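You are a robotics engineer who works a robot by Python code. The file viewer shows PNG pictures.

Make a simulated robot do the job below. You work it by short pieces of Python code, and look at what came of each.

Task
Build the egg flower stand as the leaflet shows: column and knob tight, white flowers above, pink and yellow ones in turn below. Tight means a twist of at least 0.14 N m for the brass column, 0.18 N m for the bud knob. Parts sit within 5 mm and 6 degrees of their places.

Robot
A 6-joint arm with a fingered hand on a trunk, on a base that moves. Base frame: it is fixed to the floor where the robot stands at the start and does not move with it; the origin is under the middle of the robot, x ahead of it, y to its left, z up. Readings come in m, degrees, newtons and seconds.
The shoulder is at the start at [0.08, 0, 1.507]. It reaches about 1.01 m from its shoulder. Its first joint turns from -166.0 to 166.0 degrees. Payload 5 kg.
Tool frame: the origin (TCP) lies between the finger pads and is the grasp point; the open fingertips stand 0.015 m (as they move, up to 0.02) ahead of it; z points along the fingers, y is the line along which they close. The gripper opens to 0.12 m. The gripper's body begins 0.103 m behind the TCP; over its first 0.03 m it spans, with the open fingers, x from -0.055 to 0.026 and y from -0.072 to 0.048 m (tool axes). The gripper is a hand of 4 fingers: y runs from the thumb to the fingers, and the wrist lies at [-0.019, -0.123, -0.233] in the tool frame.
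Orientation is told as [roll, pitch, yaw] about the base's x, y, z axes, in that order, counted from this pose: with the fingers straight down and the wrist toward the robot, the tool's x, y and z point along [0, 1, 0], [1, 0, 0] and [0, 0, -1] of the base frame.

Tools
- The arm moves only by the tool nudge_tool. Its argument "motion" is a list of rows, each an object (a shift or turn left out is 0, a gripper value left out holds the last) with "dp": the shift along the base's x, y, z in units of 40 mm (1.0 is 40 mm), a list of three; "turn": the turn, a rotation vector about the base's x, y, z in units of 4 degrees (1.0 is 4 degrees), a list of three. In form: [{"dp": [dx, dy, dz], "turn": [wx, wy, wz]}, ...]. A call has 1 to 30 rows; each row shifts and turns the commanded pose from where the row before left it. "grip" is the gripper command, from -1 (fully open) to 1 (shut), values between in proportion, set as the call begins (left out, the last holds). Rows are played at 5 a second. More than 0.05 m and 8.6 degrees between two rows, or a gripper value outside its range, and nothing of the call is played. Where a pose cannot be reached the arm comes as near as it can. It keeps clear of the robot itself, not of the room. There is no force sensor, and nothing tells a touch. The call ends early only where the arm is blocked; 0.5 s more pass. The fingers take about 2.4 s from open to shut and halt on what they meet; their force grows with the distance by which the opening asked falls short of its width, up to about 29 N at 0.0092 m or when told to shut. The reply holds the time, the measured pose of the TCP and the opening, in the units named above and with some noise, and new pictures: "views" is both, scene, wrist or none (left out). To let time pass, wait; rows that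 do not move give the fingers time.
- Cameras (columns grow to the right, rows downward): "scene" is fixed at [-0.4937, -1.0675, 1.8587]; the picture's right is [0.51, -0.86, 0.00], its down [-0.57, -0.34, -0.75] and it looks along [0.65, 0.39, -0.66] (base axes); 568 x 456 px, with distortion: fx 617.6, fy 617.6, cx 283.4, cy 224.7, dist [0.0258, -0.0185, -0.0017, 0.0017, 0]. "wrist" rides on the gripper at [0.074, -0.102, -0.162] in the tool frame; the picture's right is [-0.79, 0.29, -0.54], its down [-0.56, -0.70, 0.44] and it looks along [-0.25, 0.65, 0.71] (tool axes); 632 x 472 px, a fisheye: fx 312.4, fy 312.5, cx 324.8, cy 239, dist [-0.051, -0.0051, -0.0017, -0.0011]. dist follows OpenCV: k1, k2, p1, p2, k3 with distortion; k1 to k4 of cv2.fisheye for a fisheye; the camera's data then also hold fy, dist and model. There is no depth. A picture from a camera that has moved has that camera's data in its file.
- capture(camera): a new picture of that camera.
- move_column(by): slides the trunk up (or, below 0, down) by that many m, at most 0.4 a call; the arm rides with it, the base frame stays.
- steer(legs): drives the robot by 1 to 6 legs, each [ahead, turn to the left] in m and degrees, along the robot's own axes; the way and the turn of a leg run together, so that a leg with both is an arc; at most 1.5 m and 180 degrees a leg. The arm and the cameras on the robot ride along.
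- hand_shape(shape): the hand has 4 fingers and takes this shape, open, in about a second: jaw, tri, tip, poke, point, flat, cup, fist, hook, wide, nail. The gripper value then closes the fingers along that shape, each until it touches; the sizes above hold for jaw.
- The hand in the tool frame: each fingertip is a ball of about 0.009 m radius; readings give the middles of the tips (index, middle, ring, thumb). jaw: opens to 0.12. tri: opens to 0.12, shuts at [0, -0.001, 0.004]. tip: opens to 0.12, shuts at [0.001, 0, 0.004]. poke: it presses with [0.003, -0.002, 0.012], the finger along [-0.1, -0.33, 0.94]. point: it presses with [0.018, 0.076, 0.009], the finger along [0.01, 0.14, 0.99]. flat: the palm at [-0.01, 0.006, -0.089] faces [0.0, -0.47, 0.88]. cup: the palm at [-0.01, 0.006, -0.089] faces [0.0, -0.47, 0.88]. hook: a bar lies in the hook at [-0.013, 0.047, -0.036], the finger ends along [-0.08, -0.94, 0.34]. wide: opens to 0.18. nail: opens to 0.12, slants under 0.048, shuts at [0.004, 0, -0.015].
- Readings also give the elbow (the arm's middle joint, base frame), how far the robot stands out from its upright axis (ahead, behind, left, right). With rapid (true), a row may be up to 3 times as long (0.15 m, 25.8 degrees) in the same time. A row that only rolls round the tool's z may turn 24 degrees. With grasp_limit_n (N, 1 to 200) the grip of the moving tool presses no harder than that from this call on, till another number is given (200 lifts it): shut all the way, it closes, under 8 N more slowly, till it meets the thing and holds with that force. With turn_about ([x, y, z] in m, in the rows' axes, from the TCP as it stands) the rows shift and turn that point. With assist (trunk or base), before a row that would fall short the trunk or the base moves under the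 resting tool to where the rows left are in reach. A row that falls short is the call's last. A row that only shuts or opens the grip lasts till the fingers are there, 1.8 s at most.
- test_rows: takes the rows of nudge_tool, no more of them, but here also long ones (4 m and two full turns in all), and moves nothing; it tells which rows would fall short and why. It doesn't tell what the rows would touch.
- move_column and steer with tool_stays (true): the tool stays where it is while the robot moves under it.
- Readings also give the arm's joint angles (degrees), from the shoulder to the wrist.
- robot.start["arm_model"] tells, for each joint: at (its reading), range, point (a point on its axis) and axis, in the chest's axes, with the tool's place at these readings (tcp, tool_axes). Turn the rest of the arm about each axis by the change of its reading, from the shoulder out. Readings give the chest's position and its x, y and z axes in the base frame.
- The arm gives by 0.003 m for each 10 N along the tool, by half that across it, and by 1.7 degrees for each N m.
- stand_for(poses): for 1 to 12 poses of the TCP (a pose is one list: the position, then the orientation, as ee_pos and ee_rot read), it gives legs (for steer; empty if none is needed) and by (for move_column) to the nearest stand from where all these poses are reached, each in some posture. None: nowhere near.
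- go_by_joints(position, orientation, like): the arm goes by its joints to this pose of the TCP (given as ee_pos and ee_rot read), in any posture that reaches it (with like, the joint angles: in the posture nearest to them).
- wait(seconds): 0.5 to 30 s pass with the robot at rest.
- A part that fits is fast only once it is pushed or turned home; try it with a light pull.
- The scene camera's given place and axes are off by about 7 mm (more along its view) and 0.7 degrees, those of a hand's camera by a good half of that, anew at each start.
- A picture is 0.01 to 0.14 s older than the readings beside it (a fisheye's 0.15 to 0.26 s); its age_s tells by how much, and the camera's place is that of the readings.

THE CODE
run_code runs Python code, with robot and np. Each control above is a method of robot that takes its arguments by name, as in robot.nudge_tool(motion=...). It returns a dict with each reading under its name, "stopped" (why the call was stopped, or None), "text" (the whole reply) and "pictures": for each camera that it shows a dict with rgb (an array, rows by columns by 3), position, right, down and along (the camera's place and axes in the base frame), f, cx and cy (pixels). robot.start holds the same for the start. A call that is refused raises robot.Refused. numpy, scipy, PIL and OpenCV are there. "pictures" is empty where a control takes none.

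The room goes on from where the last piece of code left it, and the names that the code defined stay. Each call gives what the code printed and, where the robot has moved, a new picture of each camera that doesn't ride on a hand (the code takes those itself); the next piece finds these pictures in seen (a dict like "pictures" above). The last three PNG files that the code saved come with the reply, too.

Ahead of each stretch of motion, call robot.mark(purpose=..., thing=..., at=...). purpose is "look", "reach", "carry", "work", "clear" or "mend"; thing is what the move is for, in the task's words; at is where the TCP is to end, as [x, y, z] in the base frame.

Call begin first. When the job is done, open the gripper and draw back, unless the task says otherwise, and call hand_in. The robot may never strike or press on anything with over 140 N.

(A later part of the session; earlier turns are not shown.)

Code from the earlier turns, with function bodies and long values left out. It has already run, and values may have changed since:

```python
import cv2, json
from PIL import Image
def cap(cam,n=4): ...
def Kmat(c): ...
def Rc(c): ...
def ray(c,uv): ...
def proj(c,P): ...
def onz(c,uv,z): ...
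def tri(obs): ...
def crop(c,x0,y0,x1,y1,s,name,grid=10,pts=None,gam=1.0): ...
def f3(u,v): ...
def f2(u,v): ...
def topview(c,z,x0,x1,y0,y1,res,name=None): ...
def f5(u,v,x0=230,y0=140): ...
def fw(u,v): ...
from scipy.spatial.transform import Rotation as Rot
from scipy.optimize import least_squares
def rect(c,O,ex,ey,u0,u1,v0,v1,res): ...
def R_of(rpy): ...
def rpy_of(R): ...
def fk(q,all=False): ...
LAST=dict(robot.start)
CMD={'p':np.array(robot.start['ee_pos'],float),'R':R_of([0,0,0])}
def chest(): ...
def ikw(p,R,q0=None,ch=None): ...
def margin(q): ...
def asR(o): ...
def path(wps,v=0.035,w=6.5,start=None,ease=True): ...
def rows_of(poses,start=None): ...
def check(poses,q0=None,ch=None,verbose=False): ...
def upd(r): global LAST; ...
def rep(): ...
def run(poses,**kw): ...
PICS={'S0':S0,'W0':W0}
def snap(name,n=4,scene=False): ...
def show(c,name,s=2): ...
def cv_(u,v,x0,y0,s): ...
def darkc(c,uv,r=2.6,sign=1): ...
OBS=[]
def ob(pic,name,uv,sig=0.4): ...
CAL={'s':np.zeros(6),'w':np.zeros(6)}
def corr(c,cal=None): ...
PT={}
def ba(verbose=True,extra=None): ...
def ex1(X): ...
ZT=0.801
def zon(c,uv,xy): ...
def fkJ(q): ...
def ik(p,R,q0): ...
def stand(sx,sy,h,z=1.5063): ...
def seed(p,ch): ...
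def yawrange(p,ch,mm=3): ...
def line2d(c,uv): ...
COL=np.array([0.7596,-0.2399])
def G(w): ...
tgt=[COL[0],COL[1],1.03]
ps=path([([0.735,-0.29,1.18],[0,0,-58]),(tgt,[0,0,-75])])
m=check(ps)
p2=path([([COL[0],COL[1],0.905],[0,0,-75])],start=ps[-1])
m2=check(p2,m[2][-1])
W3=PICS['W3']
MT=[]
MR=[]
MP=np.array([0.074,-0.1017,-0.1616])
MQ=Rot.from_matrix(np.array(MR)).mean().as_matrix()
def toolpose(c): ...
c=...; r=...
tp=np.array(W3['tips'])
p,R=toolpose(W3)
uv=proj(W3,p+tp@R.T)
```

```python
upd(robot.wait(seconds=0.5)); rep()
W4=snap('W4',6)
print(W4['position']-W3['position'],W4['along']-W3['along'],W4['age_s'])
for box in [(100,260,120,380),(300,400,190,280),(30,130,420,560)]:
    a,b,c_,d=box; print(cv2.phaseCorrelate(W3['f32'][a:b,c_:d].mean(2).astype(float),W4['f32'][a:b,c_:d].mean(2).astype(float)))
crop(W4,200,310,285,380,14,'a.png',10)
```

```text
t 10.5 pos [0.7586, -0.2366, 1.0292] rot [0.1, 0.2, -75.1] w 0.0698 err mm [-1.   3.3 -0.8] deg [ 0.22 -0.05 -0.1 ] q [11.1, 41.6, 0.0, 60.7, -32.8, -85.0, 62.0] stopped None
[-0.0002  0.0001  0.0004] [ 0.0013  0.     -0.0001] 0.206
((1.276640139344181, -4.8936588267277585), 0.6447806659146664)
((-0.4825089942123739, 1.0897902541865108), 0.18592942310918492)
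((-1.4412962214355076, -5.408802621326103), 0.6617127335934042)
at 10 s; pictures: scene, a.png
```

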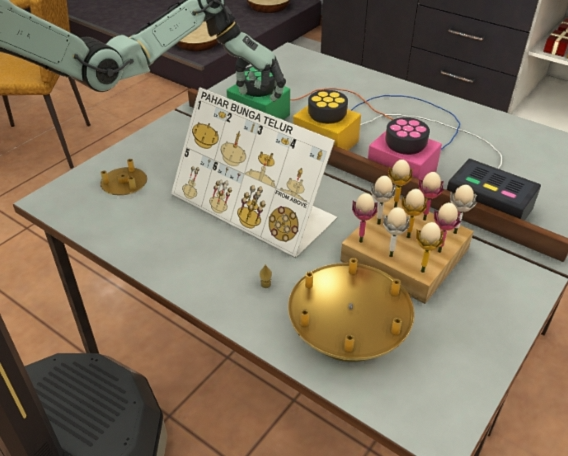

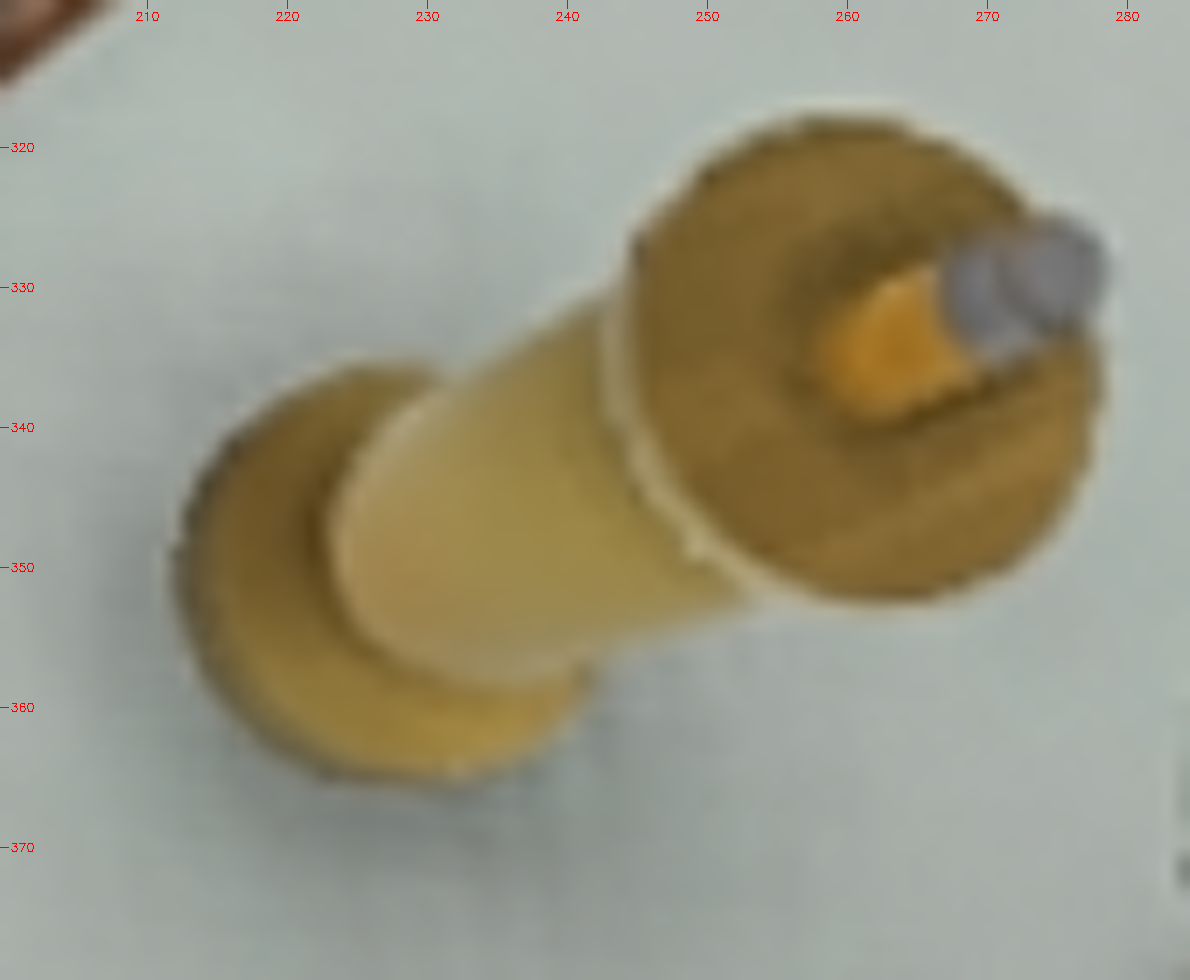

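```python
def track(a,b,uv,h=10,s=14):
    A=a['f32'];B=b['f32'];u,v=int(round(uv[0])),int(round(uv[1]))
    T=A[v-h:v+h+1,u-h:u+h+1].astype(np.float32); x0,y0=max(u-h-s,0),max(v-h-s,0); I=B[y0:v+h+s+1,x0:u+h+s+1].astype(np.float32)
    r=cv2.matchTemplate(I,T,cv2.TM_CCOEFF_NORMED); j,i=np.unravel_index(r.argmax(),r.shape)
    dx=0.5*(r[j,i-1]-r[j,i+1])/(r[j,i-1]-2*r[j,i]+r[j,i+1]); dy=0.5*(r[j-1,i]-r[j+1,i])/(r[j-1,i]-2*r[j,i]+r[j+1,i])
    return np.array(uv)+[x0+i+h+dx-u,y0+j+h+dy-v]
OBS[:]=[o for o in OBS if o[0]!='W3']
for n,uv,sg in [('Y',cv_(496,300,130,80,5),.3),('P',cv_(1068,146,130,80,5),.3),('G',f2(44,483),.5),('yb1',cv_(314,766,130,80,5),.6),('yb3',cv_(772,517,130,80,5),.5),('gb2',f2(144,371),.6),('pb1',cv_(977,420,130,80,5),.6),('pb3',cv_(1190,319,130,80,5),.6)]:
    ob('W4',n,track(W3,W4,uv),sg)
LOOSE={'W1':(0.005,0.012),'W2':(0.005,0.012)}
PO={}
TIPOBS=[('W4',np.array(W4['tips'][0]),np.array([326.5,247.8])),('W4',np.array(W4['tips'][1]),np.array([348.7,263.3]))]
def corr(c,cal=None,po=None):
    cal=cal or CAL; d=cal['w'] if c['model']=='fisheye' else cal['s']
    if po is None: po=c.get('po')
    if po is not None: d=d+po
    R=Rc(c); o=dict(c); o['position']=c['position']+R@d[:3]; Q=R@Rot.from_rotvec(d[3:]).as_matrix()
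    o['right'],o['down'],o['along']=Q[:,0],Q[:,1],Q[:,2]; return o
def ba(verbose=(),extra=None):
    names=sorted({o[1] for o in OBS if sum(p[1]==o[1] for p in OBS)>1})
    X0=[PT[n] if n in PT else tri([(corr(PICS[p]),uv) for p,n_,uv,s in OBS if n_==n])[0] for n in names]
    pics=sorted({o[0] for o in OBS}); wp=[p for p in pics if PICS[p]['model']=='fisheye']; nw=len(wp); o0=12+6*nw
    grp={p:[(names.index(n),uv,s) for p_,n,uv,s in OBS if p_==p and n in names] for p in pics}
    def f(x):
        cal={'s':x[:6],'w':x[6:12]}; X=x[o0:].reshape(-1,3); r=[]; po=dict(zip(wp,x[12:o0].reshape(-1,6)))
        for p in pics:
            g=grp[p]
            if p in po:
                a,b=LOOSE.get(p,(0.0006,0.0015)); r.append(po[p]/[a,a,a,b,b,b])
            if not g: continue
            e=proj(corr(PICS[p],cal,po.get(p,np.zeros(6))),X[[a[0] for a in g]]).reshape(-1,2)-np.array([a[1] for a in g])
            r.append((e/np.array([a[2] for a in g])[:,None]).ravel())
        for p,tp,uv in TIPOBS:
            P,R=toolpose(PICS[p]); r.append((proj(corr(PICS[p],cal,np.zeros(6)),P+R@tp)-uv)/1.0)
        r.append(x[:6]/[.005,.005,.008,.008,.008,.008]); r.append(x[6:12]/[.003,.003,.004,.005,.005,.005])
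        if extra: r.append(extra(dict(zip(names,X))))
        return np.concatenate(r)
    s=least_squares(f,np.r_[CAL['s'],CAL['w'],np.ravel([PICS[p].get('po',np.zeros(6)) for p in wp]),np.ravel(X0)],loss='soft_l1',f_scale=2.0,x_scale=0.001)
    CAL['s'],CAL['w']=s.x[:6],s.x[6:12]; PT.update(zip(names,s.x[o0:].reshape(-1,3)))
    for p,v in zip(wp,s.x[12:o0].reshape(-1,6)): PICS[p]['po']=v
    sd=np.sqrt(np.diag(np.linalg.inv(s.jac.T@s.jac)))
    print('cal s',(CAL['s']*1000).round(1),'\ncal w',(CAL['w']*1000).round(1),'\nsd',(sd[:12]*1000).round(1),'rms',np.sqrt(np.mean(s.fun**2)))
    print({p:(PICS[p]['po']*1000).round(1).tolist() for p in wp})
    for i,n in enumerate(names):
        if n in verbose: print(n,PT[n],(sd[o0+3*i:o0+3+3*i]*1000).round(1),[(p,tuple((proj(corr(PICS[p]),PT[n])-uv).round(1).tolist())) for p,n_,uv,s_ in OBS if n_==n])
ob('W2','collar',(118.9,253.8),.3); ob('W4','collar',(261.4,335.2),.3)
ob('W2','coltop',(118.5,246.8),.4); ob('W4','coltop',(274.6,328.8),.3)
ob('W2','colfoot',(121.1,278.2),.5); ob('W4','colfoot',(227.2,350.4),.5)
def ex2(X):
    return np.r_[ex1(X),(X['collar']-X['colfoot'])[:2]/0.0003,(X['coltop']-X['colfoot'])[:2]/0.0003,(X['colfoot'][2]-X['rackFLb'][2]-0.003)/0.002,(X['leafBR'][2]-X['rackFLb'][2]-0.003)/0.002]
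ba(('Y','P','G','rackFLb','L0','stud','collar','coltop','colfoot','leafTL'),ex2)
c=corr(W4)
for nm,P,a,b in [('collar',PT['collar'],(261,317.7),(262.5,352.6)),('foot',PT['colfoot'],(227,335.3),(229,365.7)),('shaft',PT['collar']-[0,0,.05],(239.5,332.5),(248,354.2))]:
    print(nm,np.linalg.norm(P-c['position'])*np.arccos(ray(c,a)@ray(c,b)))
```

```text
cal s [-2.5 -1.6  3.   0.9 -1.  -0.7] 
cal w [-0.8  0.1 -2.3 -2.2  4.2  2.9] 
sd [3.4 3.5 5.2 2.2 2.1 2.3 0.8 0.8 3.2 2.4 2.5 2.6] rms 0.3955176423944464
{'W0': [0.2, 0.0, -0.1, 0.1, 0.8, 0.8], 'W1': [-1.1, 1.2, 1.7, 0.6, 2.0, 0.2], 'W2': [-1.8, 0.5, 0.6, 2.4, 0.8, -2.2], 'W4': [-0.1, 0.1, -0.0, -0.5, -0.3, -0.5]}
G [ 0.9652 -0.0996  0.9529] [1.7 2.6 2.3] [('S0', (-0.1, 0.2)), ('W2', (0.0, -0.1)), ('W4', (0.1, -0.0))]
L0 [ 0.422  -0.6958  0.9028] [1.7 1.5 2.1] [('S0', (-0.1, 0.1)), ('W1', (0.0, -0.0)), ('W2', (-0.0, -0.1))]
P [ 0.9129 -0.6157  0.9528] [1.5 2.  2.3] [('S0', (-0.2, -0.1)), ('W2', (0.2, -0.1)), ('W1', (1.0, 0.5)), ('W4', (-0.1, 0.2))]
Y [ 0.9392 -0.358   0.9529] [1.4 2.1 2.2] [('S0', (0.2, -0.1)), ('W2', (-0.1, 0.2)), ('W1', (0.2, -1.1)), ('W4', (-0.1, 0.0))]
colfoot [ 0.7598 -0.2335  0.8037] [1.  2.1 2.5] [('W2', (-0.1, -0.4)), ('W4', (0.1, 0.5))]
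collar [ 0.7598 -0.2334  0.9236] [1.  2.1 2.2] [('W2', (0.1, 0.2)), ('W4', (0.0, -0.1))]
coltop [ 0.7597 -0.2336  0.9533] [1.  2.1 2.2] [('W2', (0.1, -0.2)), ('W4', (-0.0, 0.0))]
leafTL [ 0.6453 -0.1267  1.0636] [1.6 2.5 2.5] [('S0', (0.1, -0.1)), ('W2', (-0.1, 0.0))]
rackFLb [ 0.5061 -0.6297  0.8012] [1.8 1.7 2.2] [('W1', (0.0, -0.1)), ('W2', (0.4, 0.1)), ('W0', (-0.6, -0.2))]
stud [ 0.3249 -0.7396  0.8736] [2.  1.7 2.4] [('S0', (-0.0, 0.0)), ('W1', (0.0, -0.0))]
collar 0.033481955052581204
foot 0.040125433400960094
shaft 0.02537654563602539
at 10 s; pictures: none, as the robot has not moved
```

```python
def hold(n=1): return [(CMD['p'].copy(),CMD['R'].copy())]*n
def settle(ps,n=2): return ps+[ps[-1]]*n
def offs(c):
    p,R=toolpose(c); return p-c['cmd_p'],np.degrees(Rot.from_matrix(R@c['cmd_R'].T).as_rotvec())
print(offs(W4))
off=offs(W4)[0]
R=R_of([0,0,-75])
COL=PT['collar'][:2].copy()
gp=np.array([COL[0],COL[1],0.901])-R@[0,0.0015,0]-off
ps=path([([gp[0],gp[1],0.97],R),(gp,R)],v=0.025)
print(check(ps)[:2])
run(settle(ps,2),grip=G(0.055))
c=snap('W5',scene=True); print(offs(c)); p,Rt=toolpose(c); print('col in tool',Rt.T@(PT['collar']-p))
crop(c,230,190,450,410,5,'a.png',10,pts=proj(corr(c),[PT['collar'],PT['coltop'],PT['colfoot']]))
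crop(PICS['W5s'],100,0,340,160,5,'b.png',20)
```

```text
(array([ 0.0005,  0.0029, -0.    ]), array([ 0.1404, -0.0447, -0.1495]))
(np.float64(29.5), np.float64(0.0))
t 12.4 pos [0.7569, -0.2329, 0.9005] rot [0.1, 0.1, -75.1] w 0.0544 err mm [-2.1  2.  -0.5] deg [ 0.12 -0.07 -0.1 ] q [10.8, 44.9, 0.0, 32.6, -36.7, -64.6, 76.8] stopped None
(array([-0.0002,  0.0013, -0.0008]), array([ 0.1968, -0.1932, -0.0539]))
col in tool [ 0.0012  0.     -0.0234]
at 12 s; pictures: scene, a.png, b.png
```

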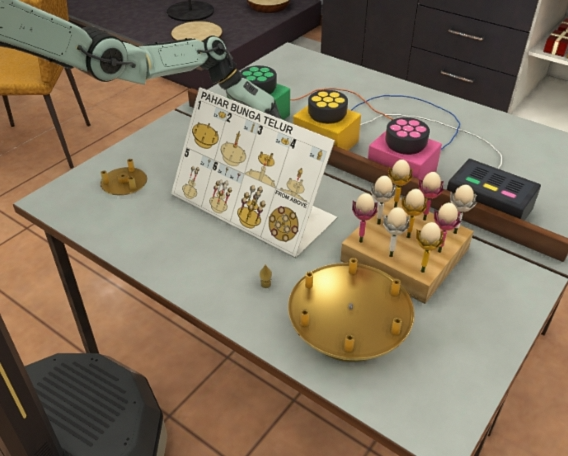

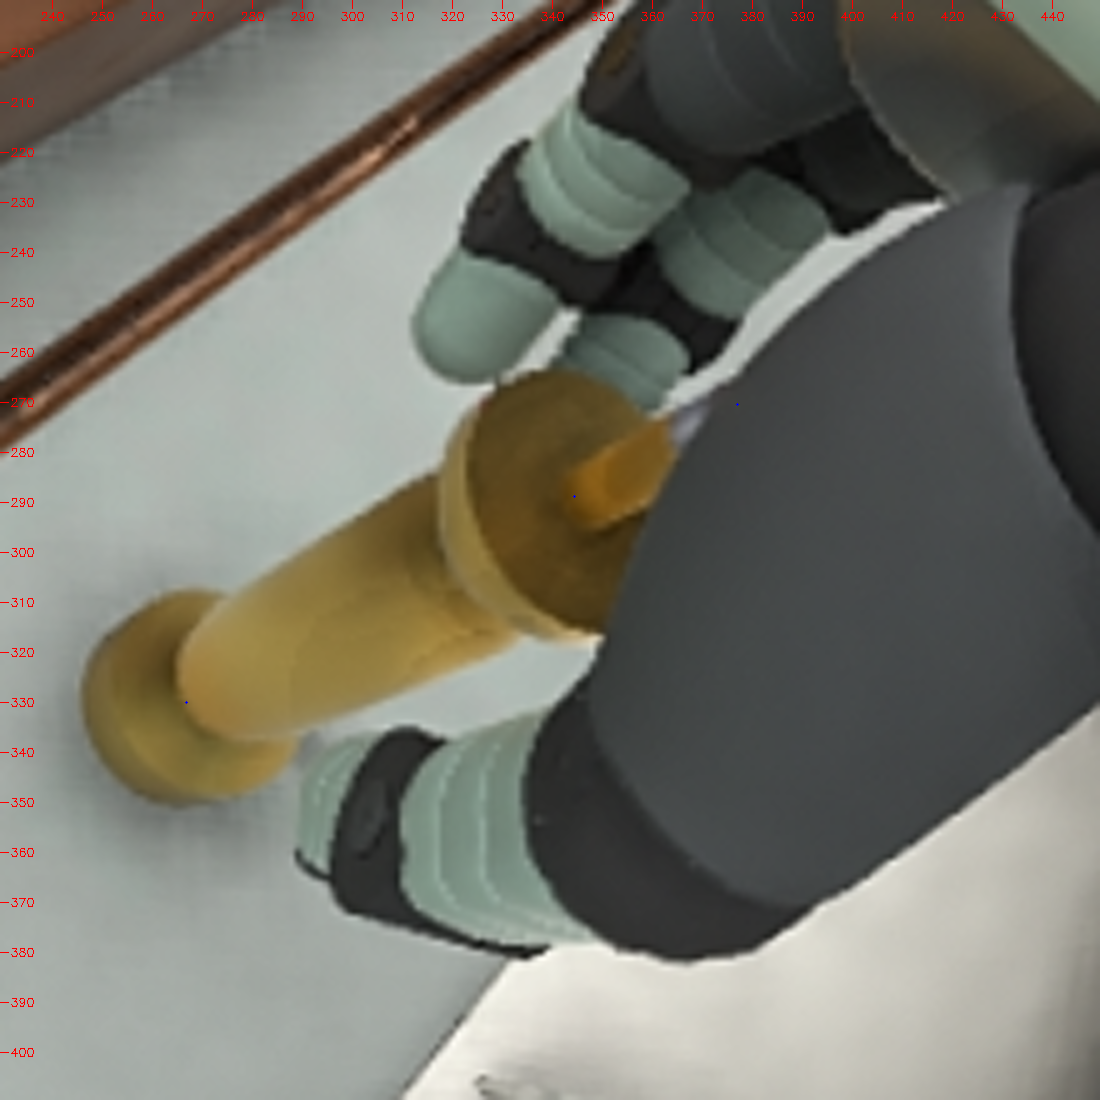

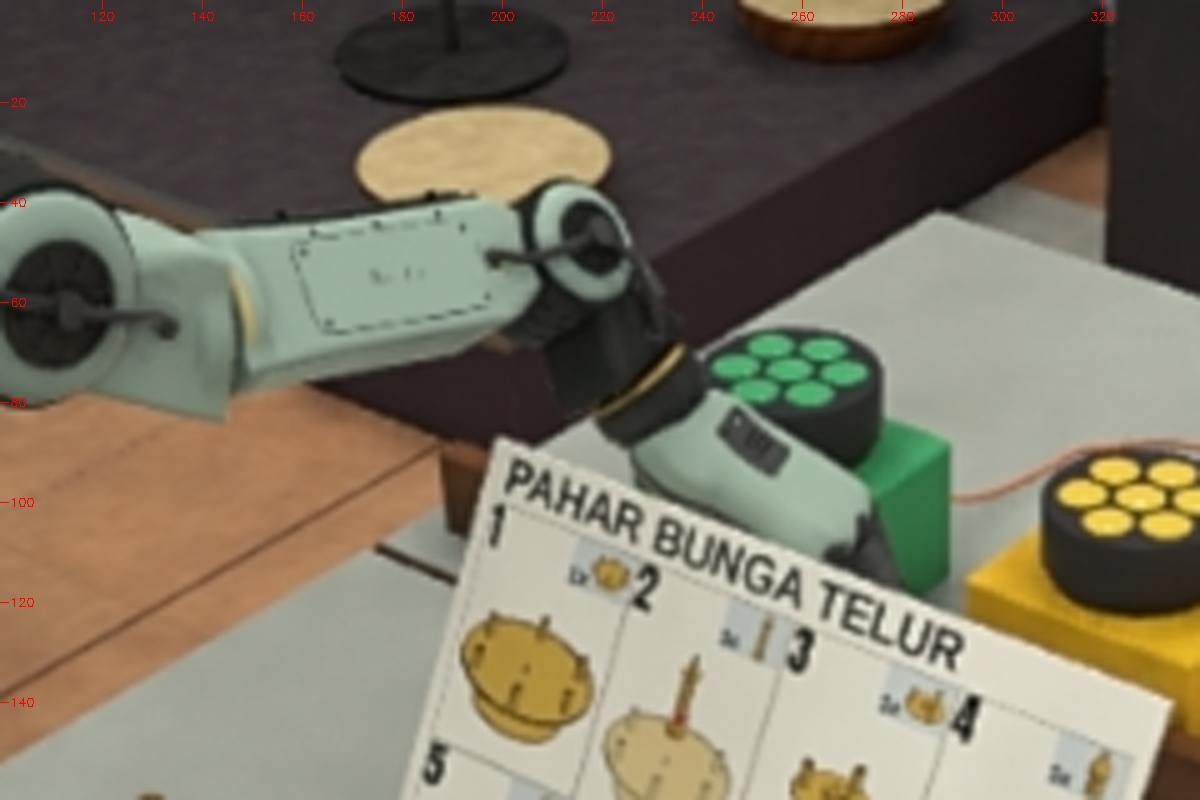

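```python
R=CMD['R']; gp=CMD['p']+R@[0.001,-0.001,0]
run([(gp,R)]*6,grip=1.0,grasp_limit_n=20)
print(LAST['fingertips'])
c=snap('W6'); print(offs(c))
crop(c,230,190,450,410,5,'a.png',10,pts=proj(corr(c),[PT['collar'],PT['coltop'],PT['colfoot']]))
```

```text
t 14.0 pos [0.7581, -0.2332, 0.9] rot [0.1, 0.1, -75.1] w 0.0148 err mm [-1.6  0.4 -1. ] deg [ 0.12 -0.07 -0.1 ] q [10.7, 45.2, 0.0, 32.1, -36.8, -64.5, 77.0] stopped None
[[0.0113, 0.0173, 0.0063], [-0.011, 0.0158, 0.0055], [-0.0333, -0.008, -0.0652], [0.0001, -0.0221, 0.0045]]
(array([-0.0007, -0.0001, -0.0003]), array([ 0.0612, -0.1411, -0.1678]))
at 14 s; pictures: scene, a.png
```

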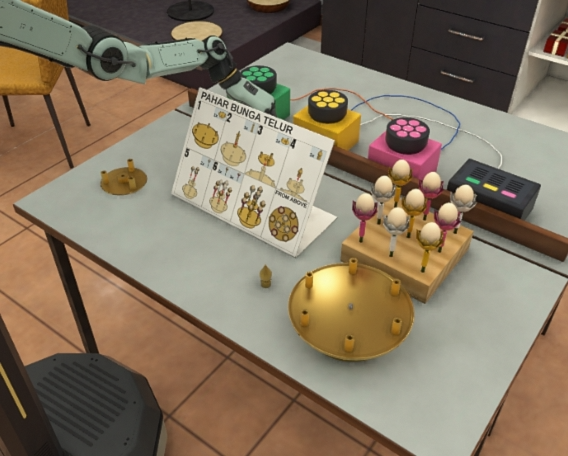

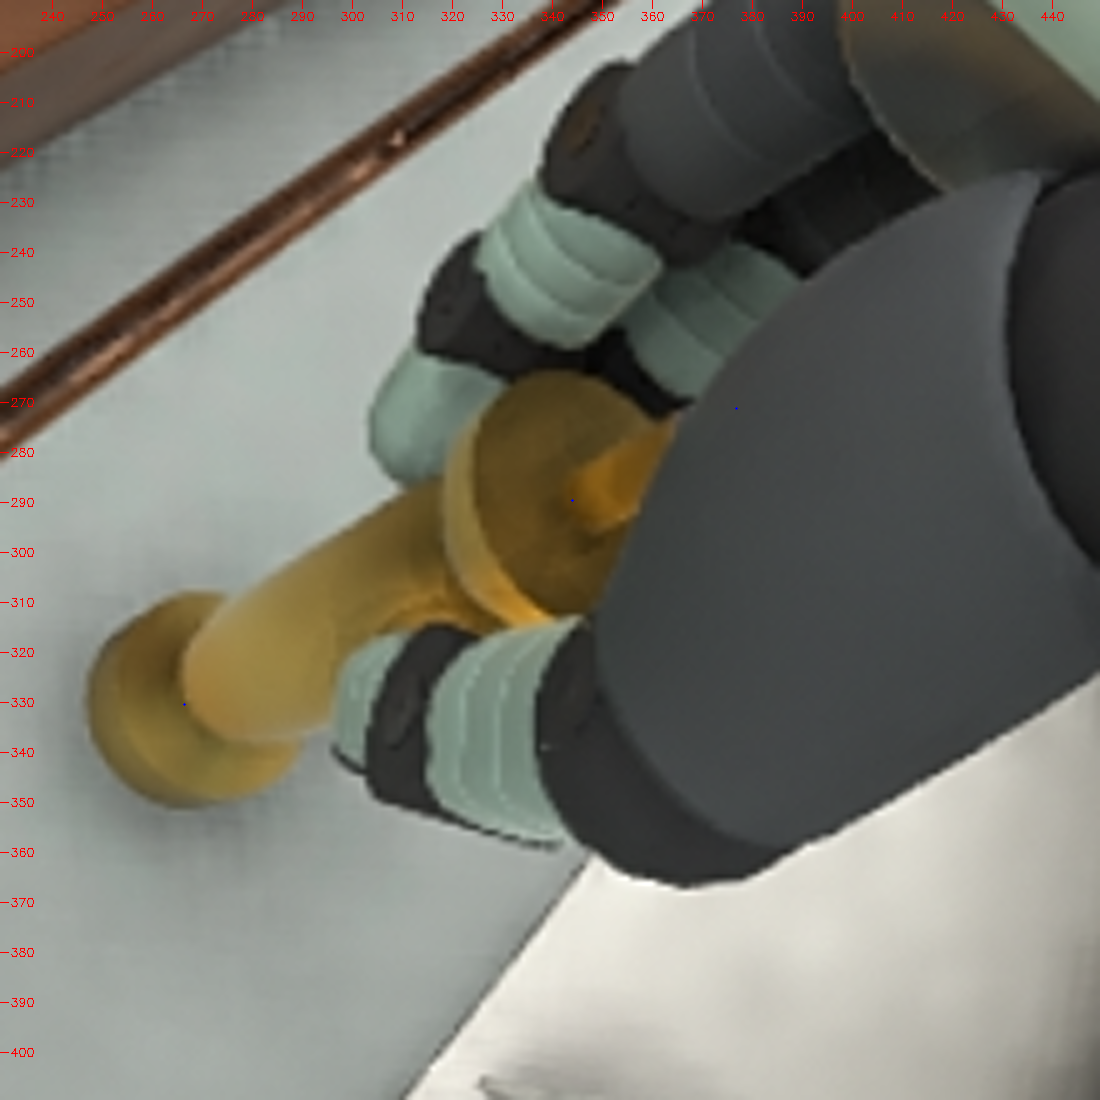

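```python
STUD=PT['stud'].copy()
p=CMD['p']
H=([0.33,-0.73,1.06],[0,0,-30])
ps=path([([p[0],p[1],1.0],[0,0,-75]),([0.745,-0.25,1.17],[0,0,-65]),([0.60,-0.42,1.215],[0,0,-50]),([0.43,-0.62,1.16],[0,0,-38]),H],v=0.035)
m=check(ps); print(len(ps),m[:2]); 
for P,R_ in ps[::2]: print(P)
for nm,ch in [('turned',stand(-0.02,-0.037,-62)),('mid',stand(0.079,-0.222,-62)),('end',stand(0.199,-0.236,-15))]:
    q,e=ikw(H[0],R_of(H[1]),seed(H[0],ch)[0],ch); print(nm,q.round(0),round(e,4))
t=robot.test_rows(motion=rows_of(ps))['text']; print(t)
assert 'every row' in t
robot.mark(purpose='carry',thing='brass column',at=[0.325,-0.74,0.975])
run(settle(ps,2)); print(LAST['fingertips'])
c=snap('W7',scene=True); print(offs(c)); show(c,'a.png')
```

```text
29 (np.float64(12.7), np.float64(0.0))
[ 0.7597 -0.2336  0.918 ]
[ 0.7597 -0.2336  0.9861]
[ 0.7583 -0.2352  1.054 ]
[ 0.7534 -0.2406  1.1216]
[ 0.7359 -0.2605  1.1808]
[ 0.6936 -0.31    1.2001]
[ 0.65   -0.3612  1.2102]
[ 0.6061 -0.4129  1.2149]
[ 0.5622 -0.4647  1.2113]
[ 0.5191 -0.516   1.1998]
[ 0.4766 -0.5662  1.1829]
[ 0.4342 -0.6153  1.1622]
[ 0.3933 -0.6611  1.1333]
[ 0.3563 -0.7018  1.0934]
[ 0.33 -0.73  1.06]
turned [  8.  53.   0.  44.  25. -69. -43.] 0.0
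mid [ 12.  20.   0. 103.  25. -94. -35.] 0.0
end [  73.   16.    0.  109.   31. -102.  -45.] 0.0
every row is in reach
fingertips at the last pose, as now bent (base frame): [[0.35, -0.727, 1.055], [0.338, -0.746, 1.056], [0.306, -0.753, 1.126], [0.311, -0.717, 1.057]]
t 21.5 pos [0.3296, -0.7284, 1.06] rot [0.0, 0.1, -30.1] w 0.0141 err mm [-0.4  1.6  0. ] deg [ 0.05  0.09 -0.1 ] q [78.9, 54.4, 0.0, 40.8, 28.5, -71.1, -52.3] stopped None
[[0.0113, 0.0152, 0.0049], [-0.0112, 0.0163, 0.0046], [-0.0327, -0.0061, -0.0781], [-0.0003, -0.0185, 0.0033]]
(array([ 0.0007,  0.0011, -0.0008]), array([-0.019 ,  0.0406, -0.1308]))
at 21 s; pictures: scene, a.png
```

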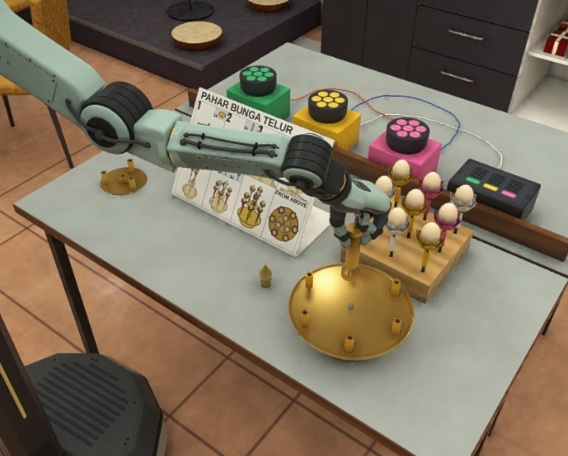

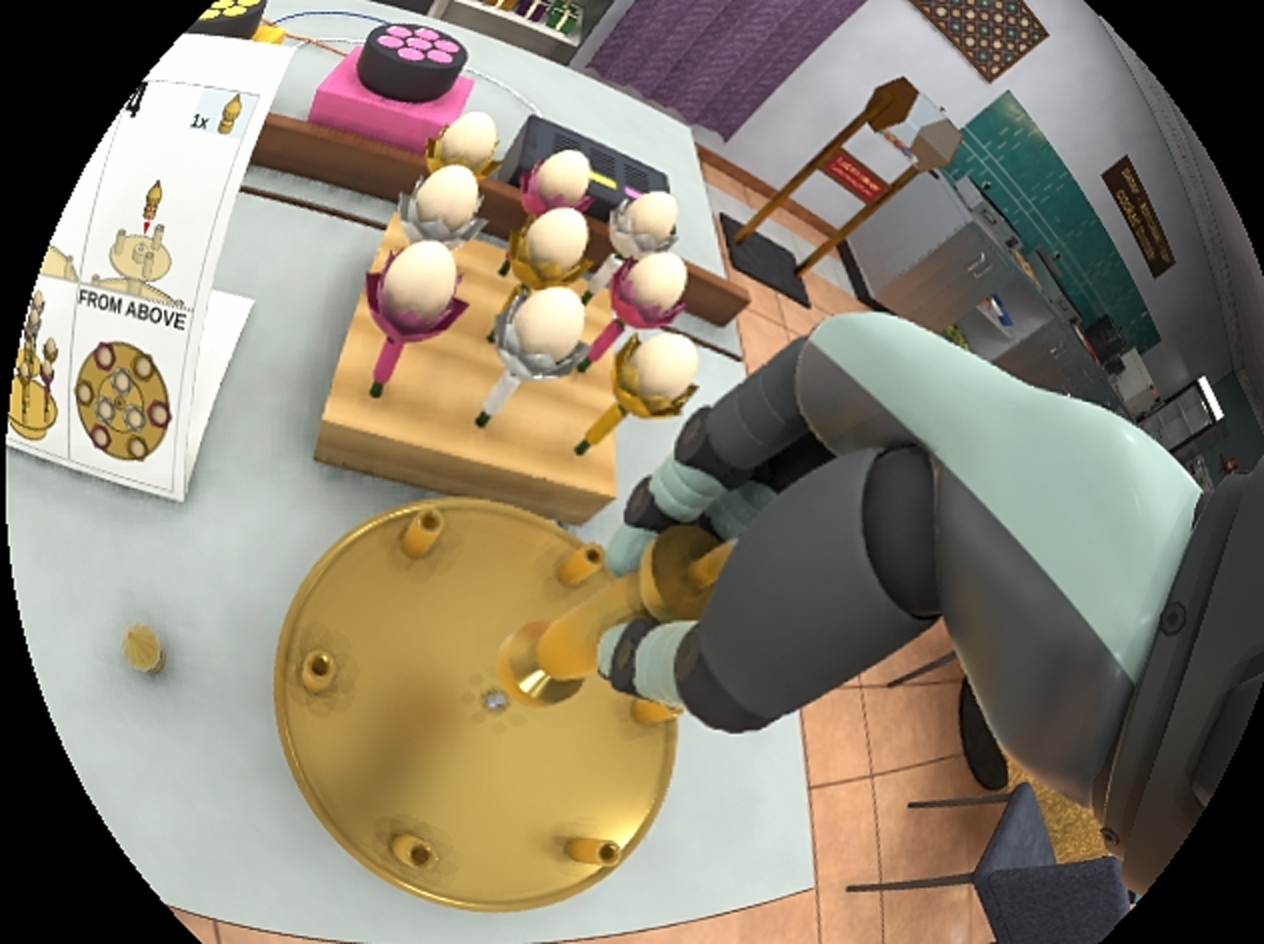

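```python
r=robot.steer(legs=[[-0.07,-62],[0.21,0],[0.105,47]],tool_stays=True); upd(r); print(r['text'])
```

```text
t: 42.1
ee_pos: [0.3324, -0.7272, 1.0597]
ee_rot: [0.0, 0.2, -29.8]
gripper_width: 0.0133
shape: tri
fingertips: [[0.012, 0.0145, 0.005], [-0.0127, 0.015, 0.0044], [-0.0327, -0.0061, -0.0781], [0.0005, -0.0196, 0.0035]]
joint angles: [72.5, 15.8, 0.0, 110.3, 31.3, -102.3, -44.5]
elbow: [0.2062, -0.3871, 1.1227]
trunk travel left (down, up): [-0.786, 0.054]
robot x, y, heading: [0.118, -0.2183, -15.4]
stands out: [0.399, 0.296, 0.338, 0.502]
chest position: [0.1215, -0.2172, 1.5076]
chest axes: [[0.965, -0.2623, -0.0002], [0.2623, 0.965, 0.0004], [0.0001, -0.0004, 1.0]]
at 42 s; pictures: scene
```

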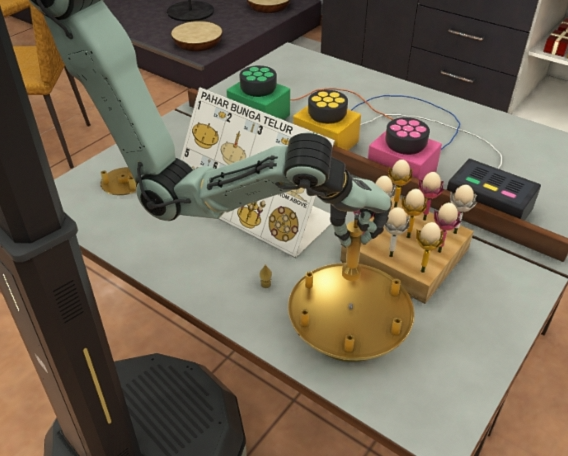

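```python
r=robot.move_column(by=0.048,tool_stays=True); upd(r); print(r['text'])
c=snap('W8',6,scene=True); print(offs(c))
crop(c,220,250,380,390,8,'a.png',10)
crop(PICS['W8s'],310,190,400,320,10,'b.png',10)
crop(PICS['W7'],220,250,380,390,8,'c.png',10)
```

```text
t: 43.5
ee_pos: [0.3322, -0.7273, 1.0595]
ee_rot: [0.0, 0.2, -29.8]
gripper_width: 0.0133
shape: tri
fingertips: [[0.012, 0.0145, 0.005], [-0.0127, 0.015, 0.0044], [-0.0327, -0.0061, -0.0781], [0.0005, -0.0196, 0.0035]]
joint angles: [72.4, 13.0, 0.0, 105.7, 30.7, -96.0, -48.3]
elbow: [0.2039, -0.3682, 1.1646]
trunk travel left (down, up): [-0.834, 0.006]
robot x, y, heading: [0.118, -0.2183, -15.4]
stands out: [0.399, 0.296, 0.338, 0.502]
chest position: [0.1207, -0.2176, 1.5534]
chest axes: [[0.9649, -0.2627, -0.0001], [0.2627, 0.9649, 0.0003], [0.0, -0.0003, 1.0]]
(array([ 0.0039,  0.0018, -0.0008]), array([0.1667, 0.1132, 0.2352]))
at 43 s; pictures: scene, a.png, b.png, c.png
```

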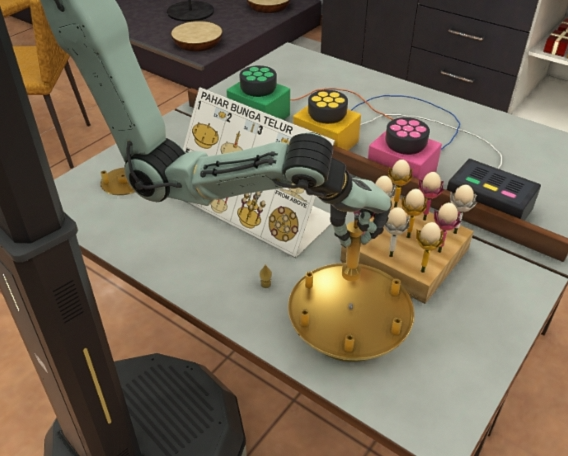

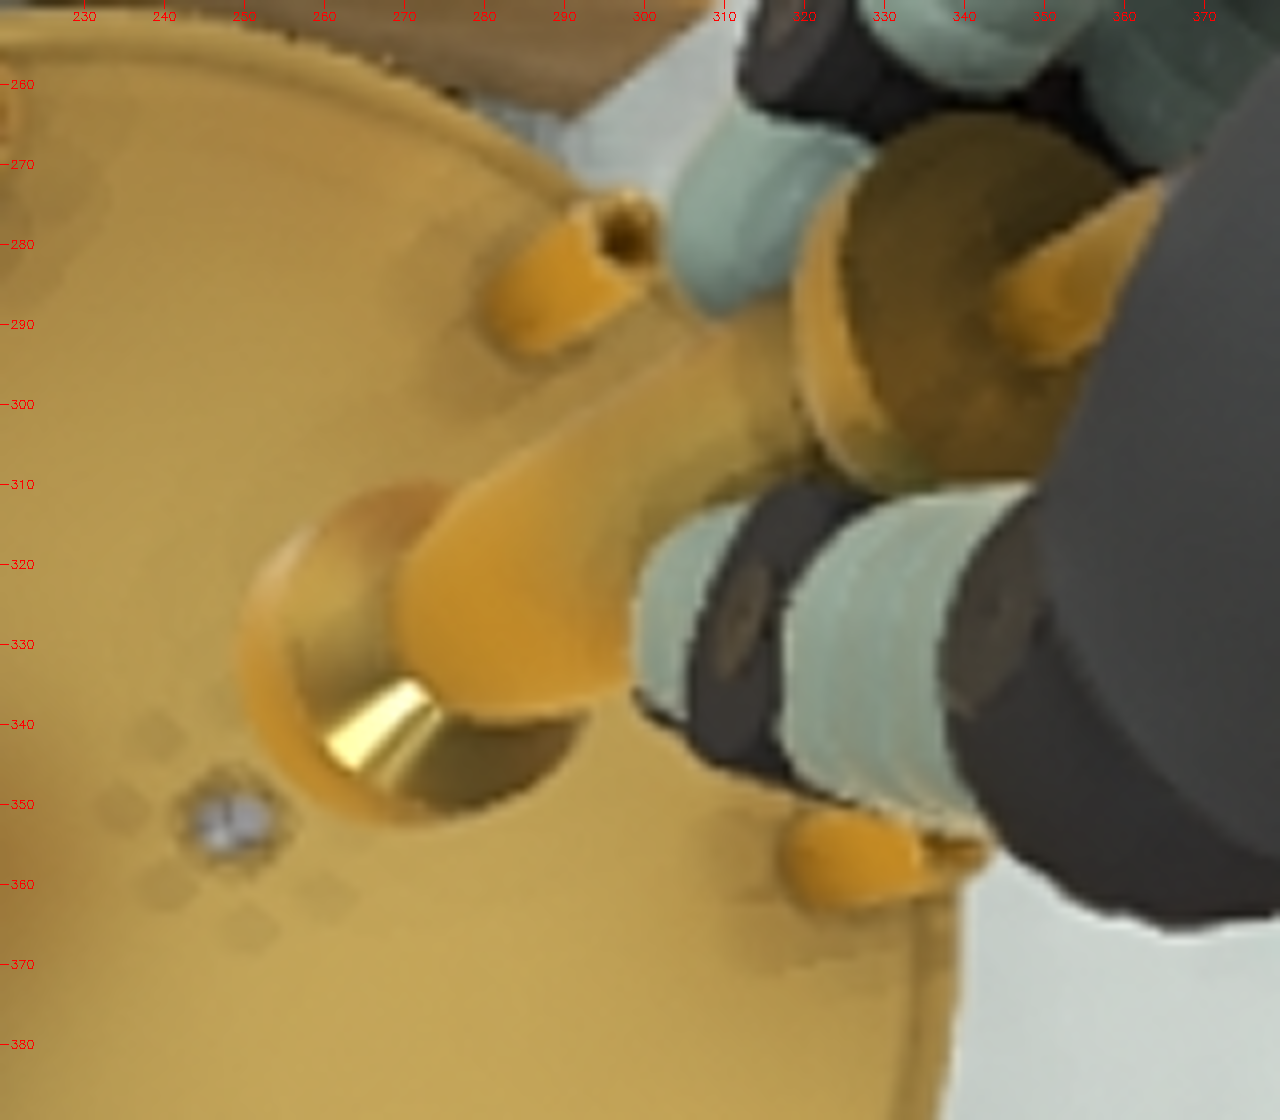

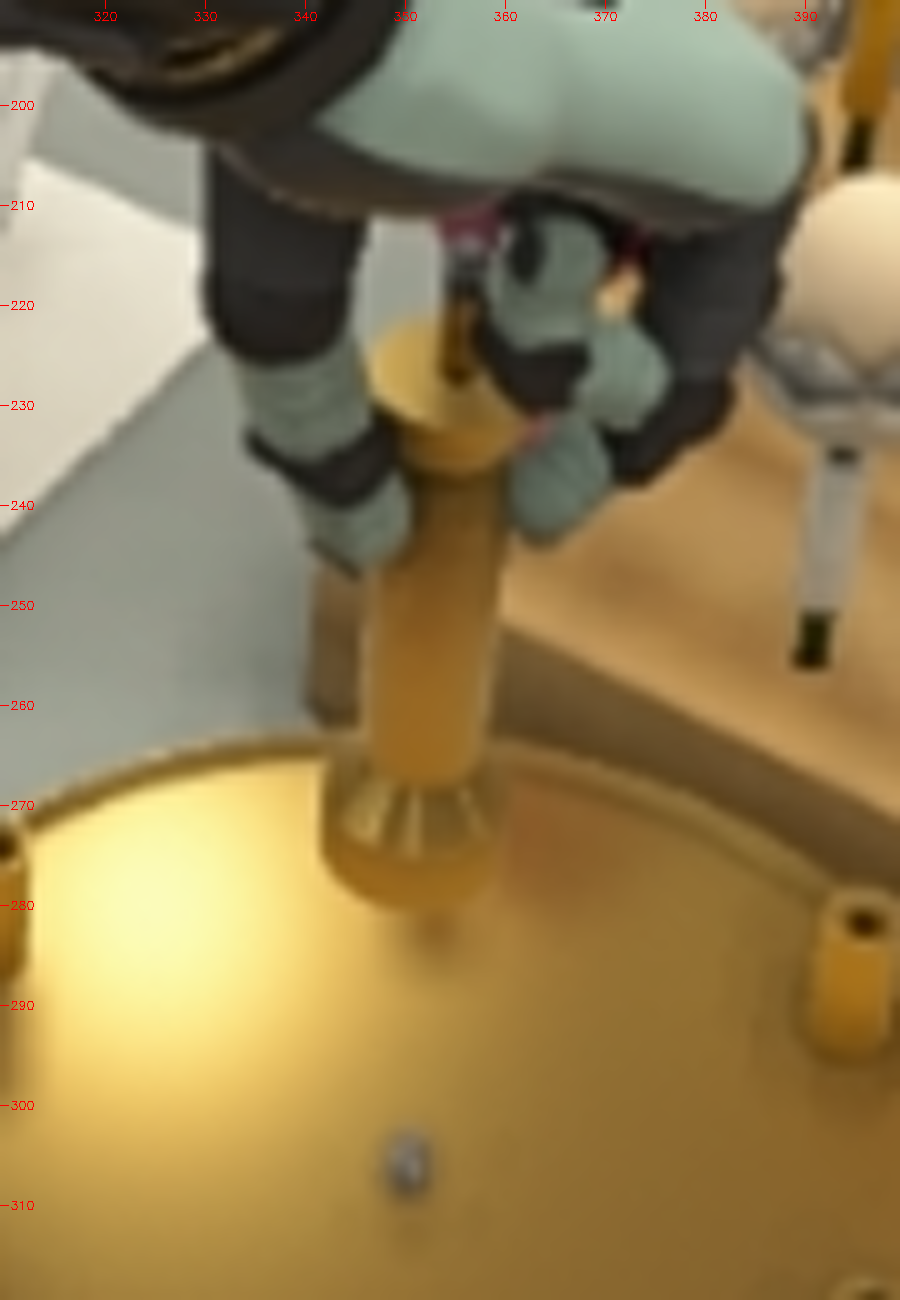

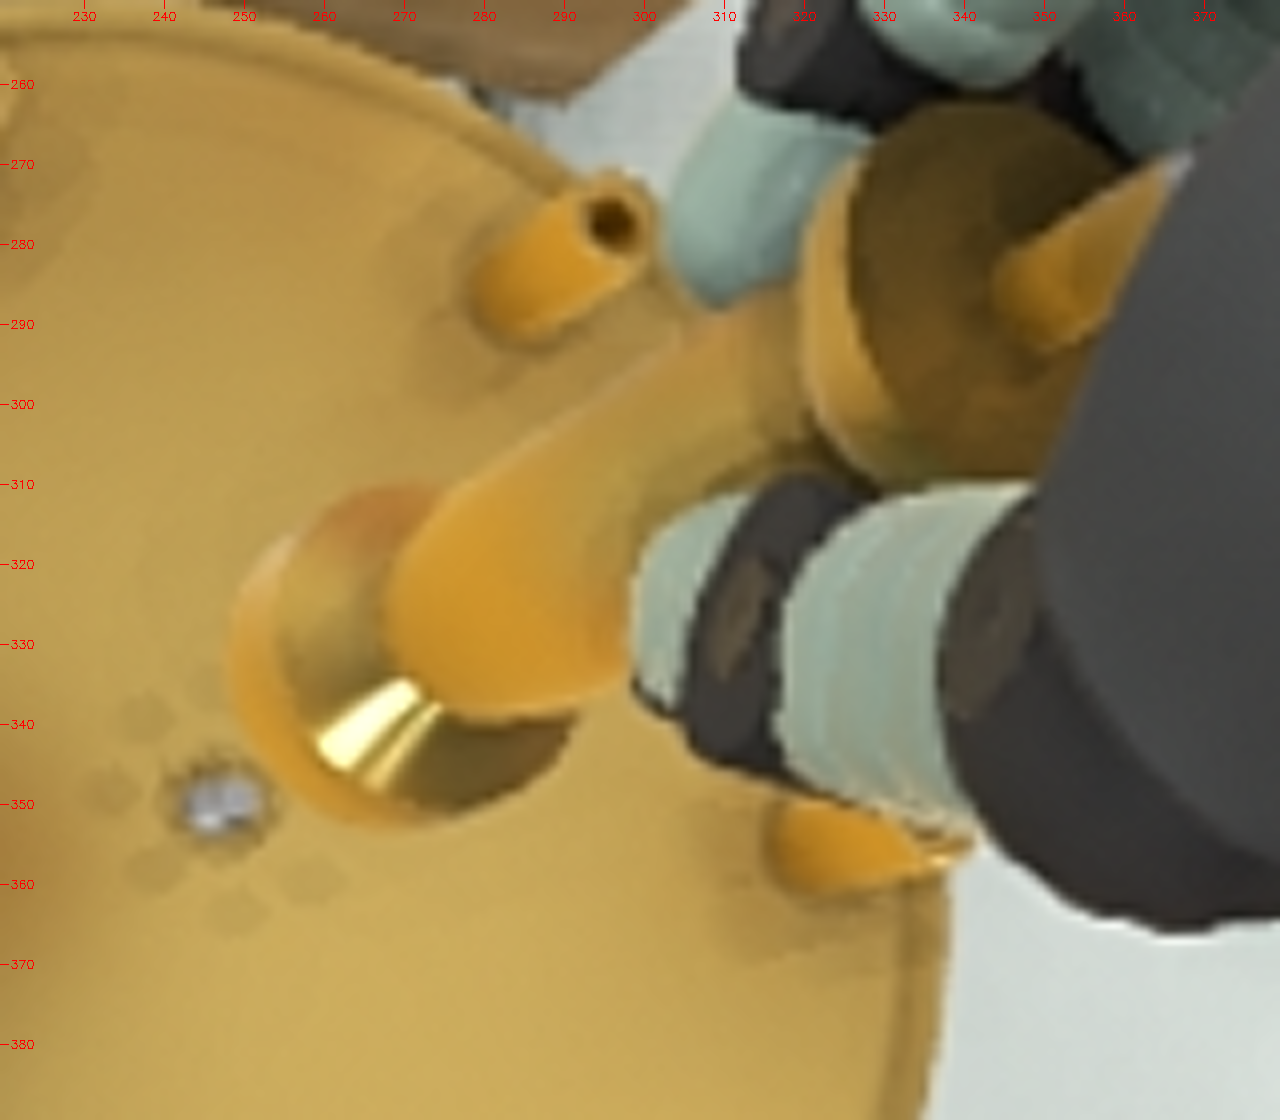

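```python
from scipy.ndimage import map_coordinates, gaussian_filter
def basis(a):
    a=a/np.linalg.norm(a); u=np.cross([0,1,0],a); u/=np.linalg.norm(u); return u,np.cross(a,u),a
def samp(c,uv):
    uv=np.asarray(uv); sh=uv.shape[:-1]; uv=uv.reshape(-1,2)
    return np.stack([map_coordinates(c['f32'][:,:,k],[uv[:,1],uv[:,0]],order=1,mode='nearest') for k in range(3)],-1).reshape(*sh,3)
def rev_curves(O,a,prof,circles,lines,cam,n=48):
    """prof: (h,r) polyline; circles: [(h,r)], lines: [(h0,r0,h1,r1)] -> points, tangents"""
    u,v,a=basis(a); P=[];T=[]; th=np.linspace(0,2*np.pi,n,endpoint=False)
    for h,r in circles:
        P.append(O+h*a+r*(np.outer(np.cos(th),u)+np.outer(np.sin(th),v))); T.append(-np.outer(np.sin(th),u)+np.outer(np.cos(th),v))
    d=cam-O; d=d-a*(d@a); D=np.linalg.norm(d); d/=D; e=np.cross(a,d)
    for h0,r0,h1,r1,m in lines:
        for sg in (-1,1):
            hs=np.linspace(h0,h1,m); rs=np.linspace(r0,r1,m); k=(r1-r0)/(h1-h0); hc=(cam-O)@a
            cs=np.clip((rs+k*(hc-hs))/D,-1,1)
            rad=np.outer(cs,d)+sg*np.outer(np.sqrt(1-cs**2),e)
            P.append(O+np.outer(hs,a)+rs[:,None]*rad); T.append(a+k*rad)
    return np.concatenate(P),np.concatenate(T)
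def visible(P,O,a,prof,cam):
    a=a/np.linalg.norm(a); d=cam-P; d/=np.linalg.norm(d,axis=1,keepdims=True)
    t=np.arange(0.001,0.2,0.001); Q=P[:,None]+d[:,None]*t[None,:,None]-O; h=Q@a; r=np.linalg.norm(Q-h[...,None]*a,axis=2)
    pr=np.interp(h,[p[0] for p in prof],[p[1] for p in prof],left=0,right=0)
    return ~(r<pr-0.0003).any(1)
def gold(rgb): return (rgb[...,0]-rgb[...,2]>22)&(rgb[...,0]>rgb[...,1]+3)
def edgefit(views,model,x0,sig0,wins=(4,3,2,1.5),ok=gold,minG=5,prior=None,ret=False):
    """model(x,c)->(P,T,visfn)"""
    x=np.array(x0,float); xp=np.array(x0 if prior is None else prior,float)
    for win in wins:
        M=[]
        for c in views:
            P,T,vis=model(x,c,True); uv=proj(c,P); t=proj(c,P+1e-4*T)-uv; t/=np.linalg.norm(t,axis=1,keepdims=True)+1e-12; nrm=np.c_[-t[:,1],t[:,0]]
            s=np.arange(-win-0.75,win+0.76,0.25)
            I=sum(samp(c,uv[:,None]+nrm[:,None]*s[None,:,None]+t[:,None]*k) for k in (-0.7,0,0.7))/3
            g=np.linalg.norm(I[:,4:]-I[:,:-4],axis=2); sc=s[2:-2]
            j=(g*np.exp(-0.5*(sc/(1.5*win))**2))[:,1:-1].argmax(1)+1; i=np.arange(len(j))
            den=g[i,j-1]-2*g[i,j]+g[i,j+1]; ds=np.clip(0.5*(g[i,j-1]-g[i,j+1])/np.where(np.abs(den)<1e-6,-1e-6,den),-1,1)
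            e=uv+nrm*(sc[j]+0.25*ds)[:,None]
            good=vis&(g[i,j]>minG)&(g[i,j]>=g[i,j-1])&(g[i,j]>=g[i,j+1])
            if ok is not None:
                A=samp(c,e+1.5*nrm);B=samp(c,e-1.5*nrm); good&=ok(A)|ok(B)
            if c.get('mask') is not None: good&=~c['mask'][np.clip(e[:,1].round().astype(int),0,c['mask'].shape[0]-1),np.clip(e[:,0].round().astype(int),0,c['mask'].shape[1]-1)]
            M.append((good,e,nrm,np.clip(g[i,j]/25,0.3,1)))
        def f(y):
            r=[]
            for c,(good,e,nrm,w) in zip(views,M):
                P=model(y,c,False)[0][good]
                if len(P): r.append(((proj(c,P).reshape(-1,2)-e[good])*nrm[good]).sum(1)*w[good]/0.4)
            r.append(3*(y-xp)/sig0); return np.concatenate(r)
        s_=least_squares(f,x,loss='cauchy',f_scale=1.5,x_scale=np.array(sig0)); x=s_.x
    sd=np.sqrt(np.diag(np.linalg.inv(s_.jac.T@s_.jac)))
    edgefit.M=M; edgefit.sd=sd; edgefit.info=([int(m[0].sum()) for m in M],round(float(np.median(np.abs(s_.fun)))*0.4,2))
    return x
def overlay(c,model,x,s=6,pad=12,M=None):
    P,T,vis=model(x,c,True); uv=proj(c,P)[vis]; H,W=c['rgb'].shape[:2]
    x0,y0=np.maximum(uv.min(0).astype(int)-pad,0); x1,y1=np.minimum(uv.max(0).astype(int)+pad,[W,H])
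    im=crop(c,x0,y0,x1,y1,s,None,10)
    for u,v in uv: cv2.circle(im,(int((u-x0+.5)*s),int((v-y0+.5)*s)),1,(0,0,255),-1)
    if M is not None:
        for u,v in M[1][M[0]]: cv2.circle(im,(int((u-x0+.5)*s),int((v-y0+.5)*s)),1,(255,0,0),-1)
    return im
def mosaic(ims,name):
    H=max(i.shape[0] for i in ims); Image.fromarray(np.concatenate([np.pad(i,((0,H-i.shape[0]),(0,6),(0,0))) for i in ims],1)).save(name)
def colgeom(O,a,d,c,v):
    rf,hf,hc,rs,rc,h1,h2=d
    prof=[(0,rf),(hf,rf),(hc,rs),(h1-1e-5,rs),(h1,rc),(h2,rc),(h2+1e-5,0.005),(h2+0.03,0.004)]
    P,T=rev_curves(O,a,prof,[(0,rf),(hf,rf),(hc,rs),(h1,rc),(h2,rc)],[(hc+.004,rs,h1-.01,rs,24)],c['position'])
    return P,T,(visible(P,O,a,prof,c['position']) if v else None)
def m0(x,c,v): return colgeom(np.array([x[0],x[1],ZT]),np.array([0,0,1.]),x[2:],c,v)
V=[corr(PICS[k]) for k in ('W4','W5')]
x=edgefit(V,m0,[0.7598,-0.2334,0.02,0.01,0.02,0.0125,0.017,0.116,0.122],[.003,.003,.003,.006,.006,.003,.003,.006,.006]); print(x,edgefit.sd*1000,edgefit.info)
CD=x[2:].copy()
mosaic([overlay(c,m0,x,7,M=m) for c,m in zip(V,edgefit.M)],'a.png')
def m1(x,c,v): return colgeom(x[:3],np.array([x[3],x[4],1.]),CD,c,v)
W8=PICS['W8']; p,R=toolpose(W8)
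V=[corr(W8),corr(PICS['W8s'])]
x=edgefit(V,m1,np.r_[p+R@[0,-0.002,0.099],0,0],[.006,.006,.006,.1,.1],wins=(4,3,2,1.5,1.5)); print(x,edgefit.sd*1000,edgefit.info)
print('in tool',R.T@(x[:3]-p),R.T@[x[3],x[4],1])
mosaic([overlay(c,m1,x,8,M=m) for c,m in zip(V,edgefit.M)],'b.png')
crop(W8,130,220,350,460,5,'c.png',10)
```

```text
[ 0.7596 -0.2331  0.0195  0.0004  0.0297  0.0127  0.0168  0.1176  0.124 ] [0.0663 0.1413 0.1081 0.4136 0.4805 0.0584 0.0559 0.3222 0.2434] ([173, 138], 0.23)
[ 0.3321 -0.7306  0.9597  0.0164  0.0125] [0.1117 0.1285 0.1837 1.3803 1.35  ] ([124, 139], 0.23)
in tool [-0.0032 -0.      0.0995] [ 0.0205  0.0049 -1.    ]
at 43 s; pictures: a.png, b.png, c.png
```

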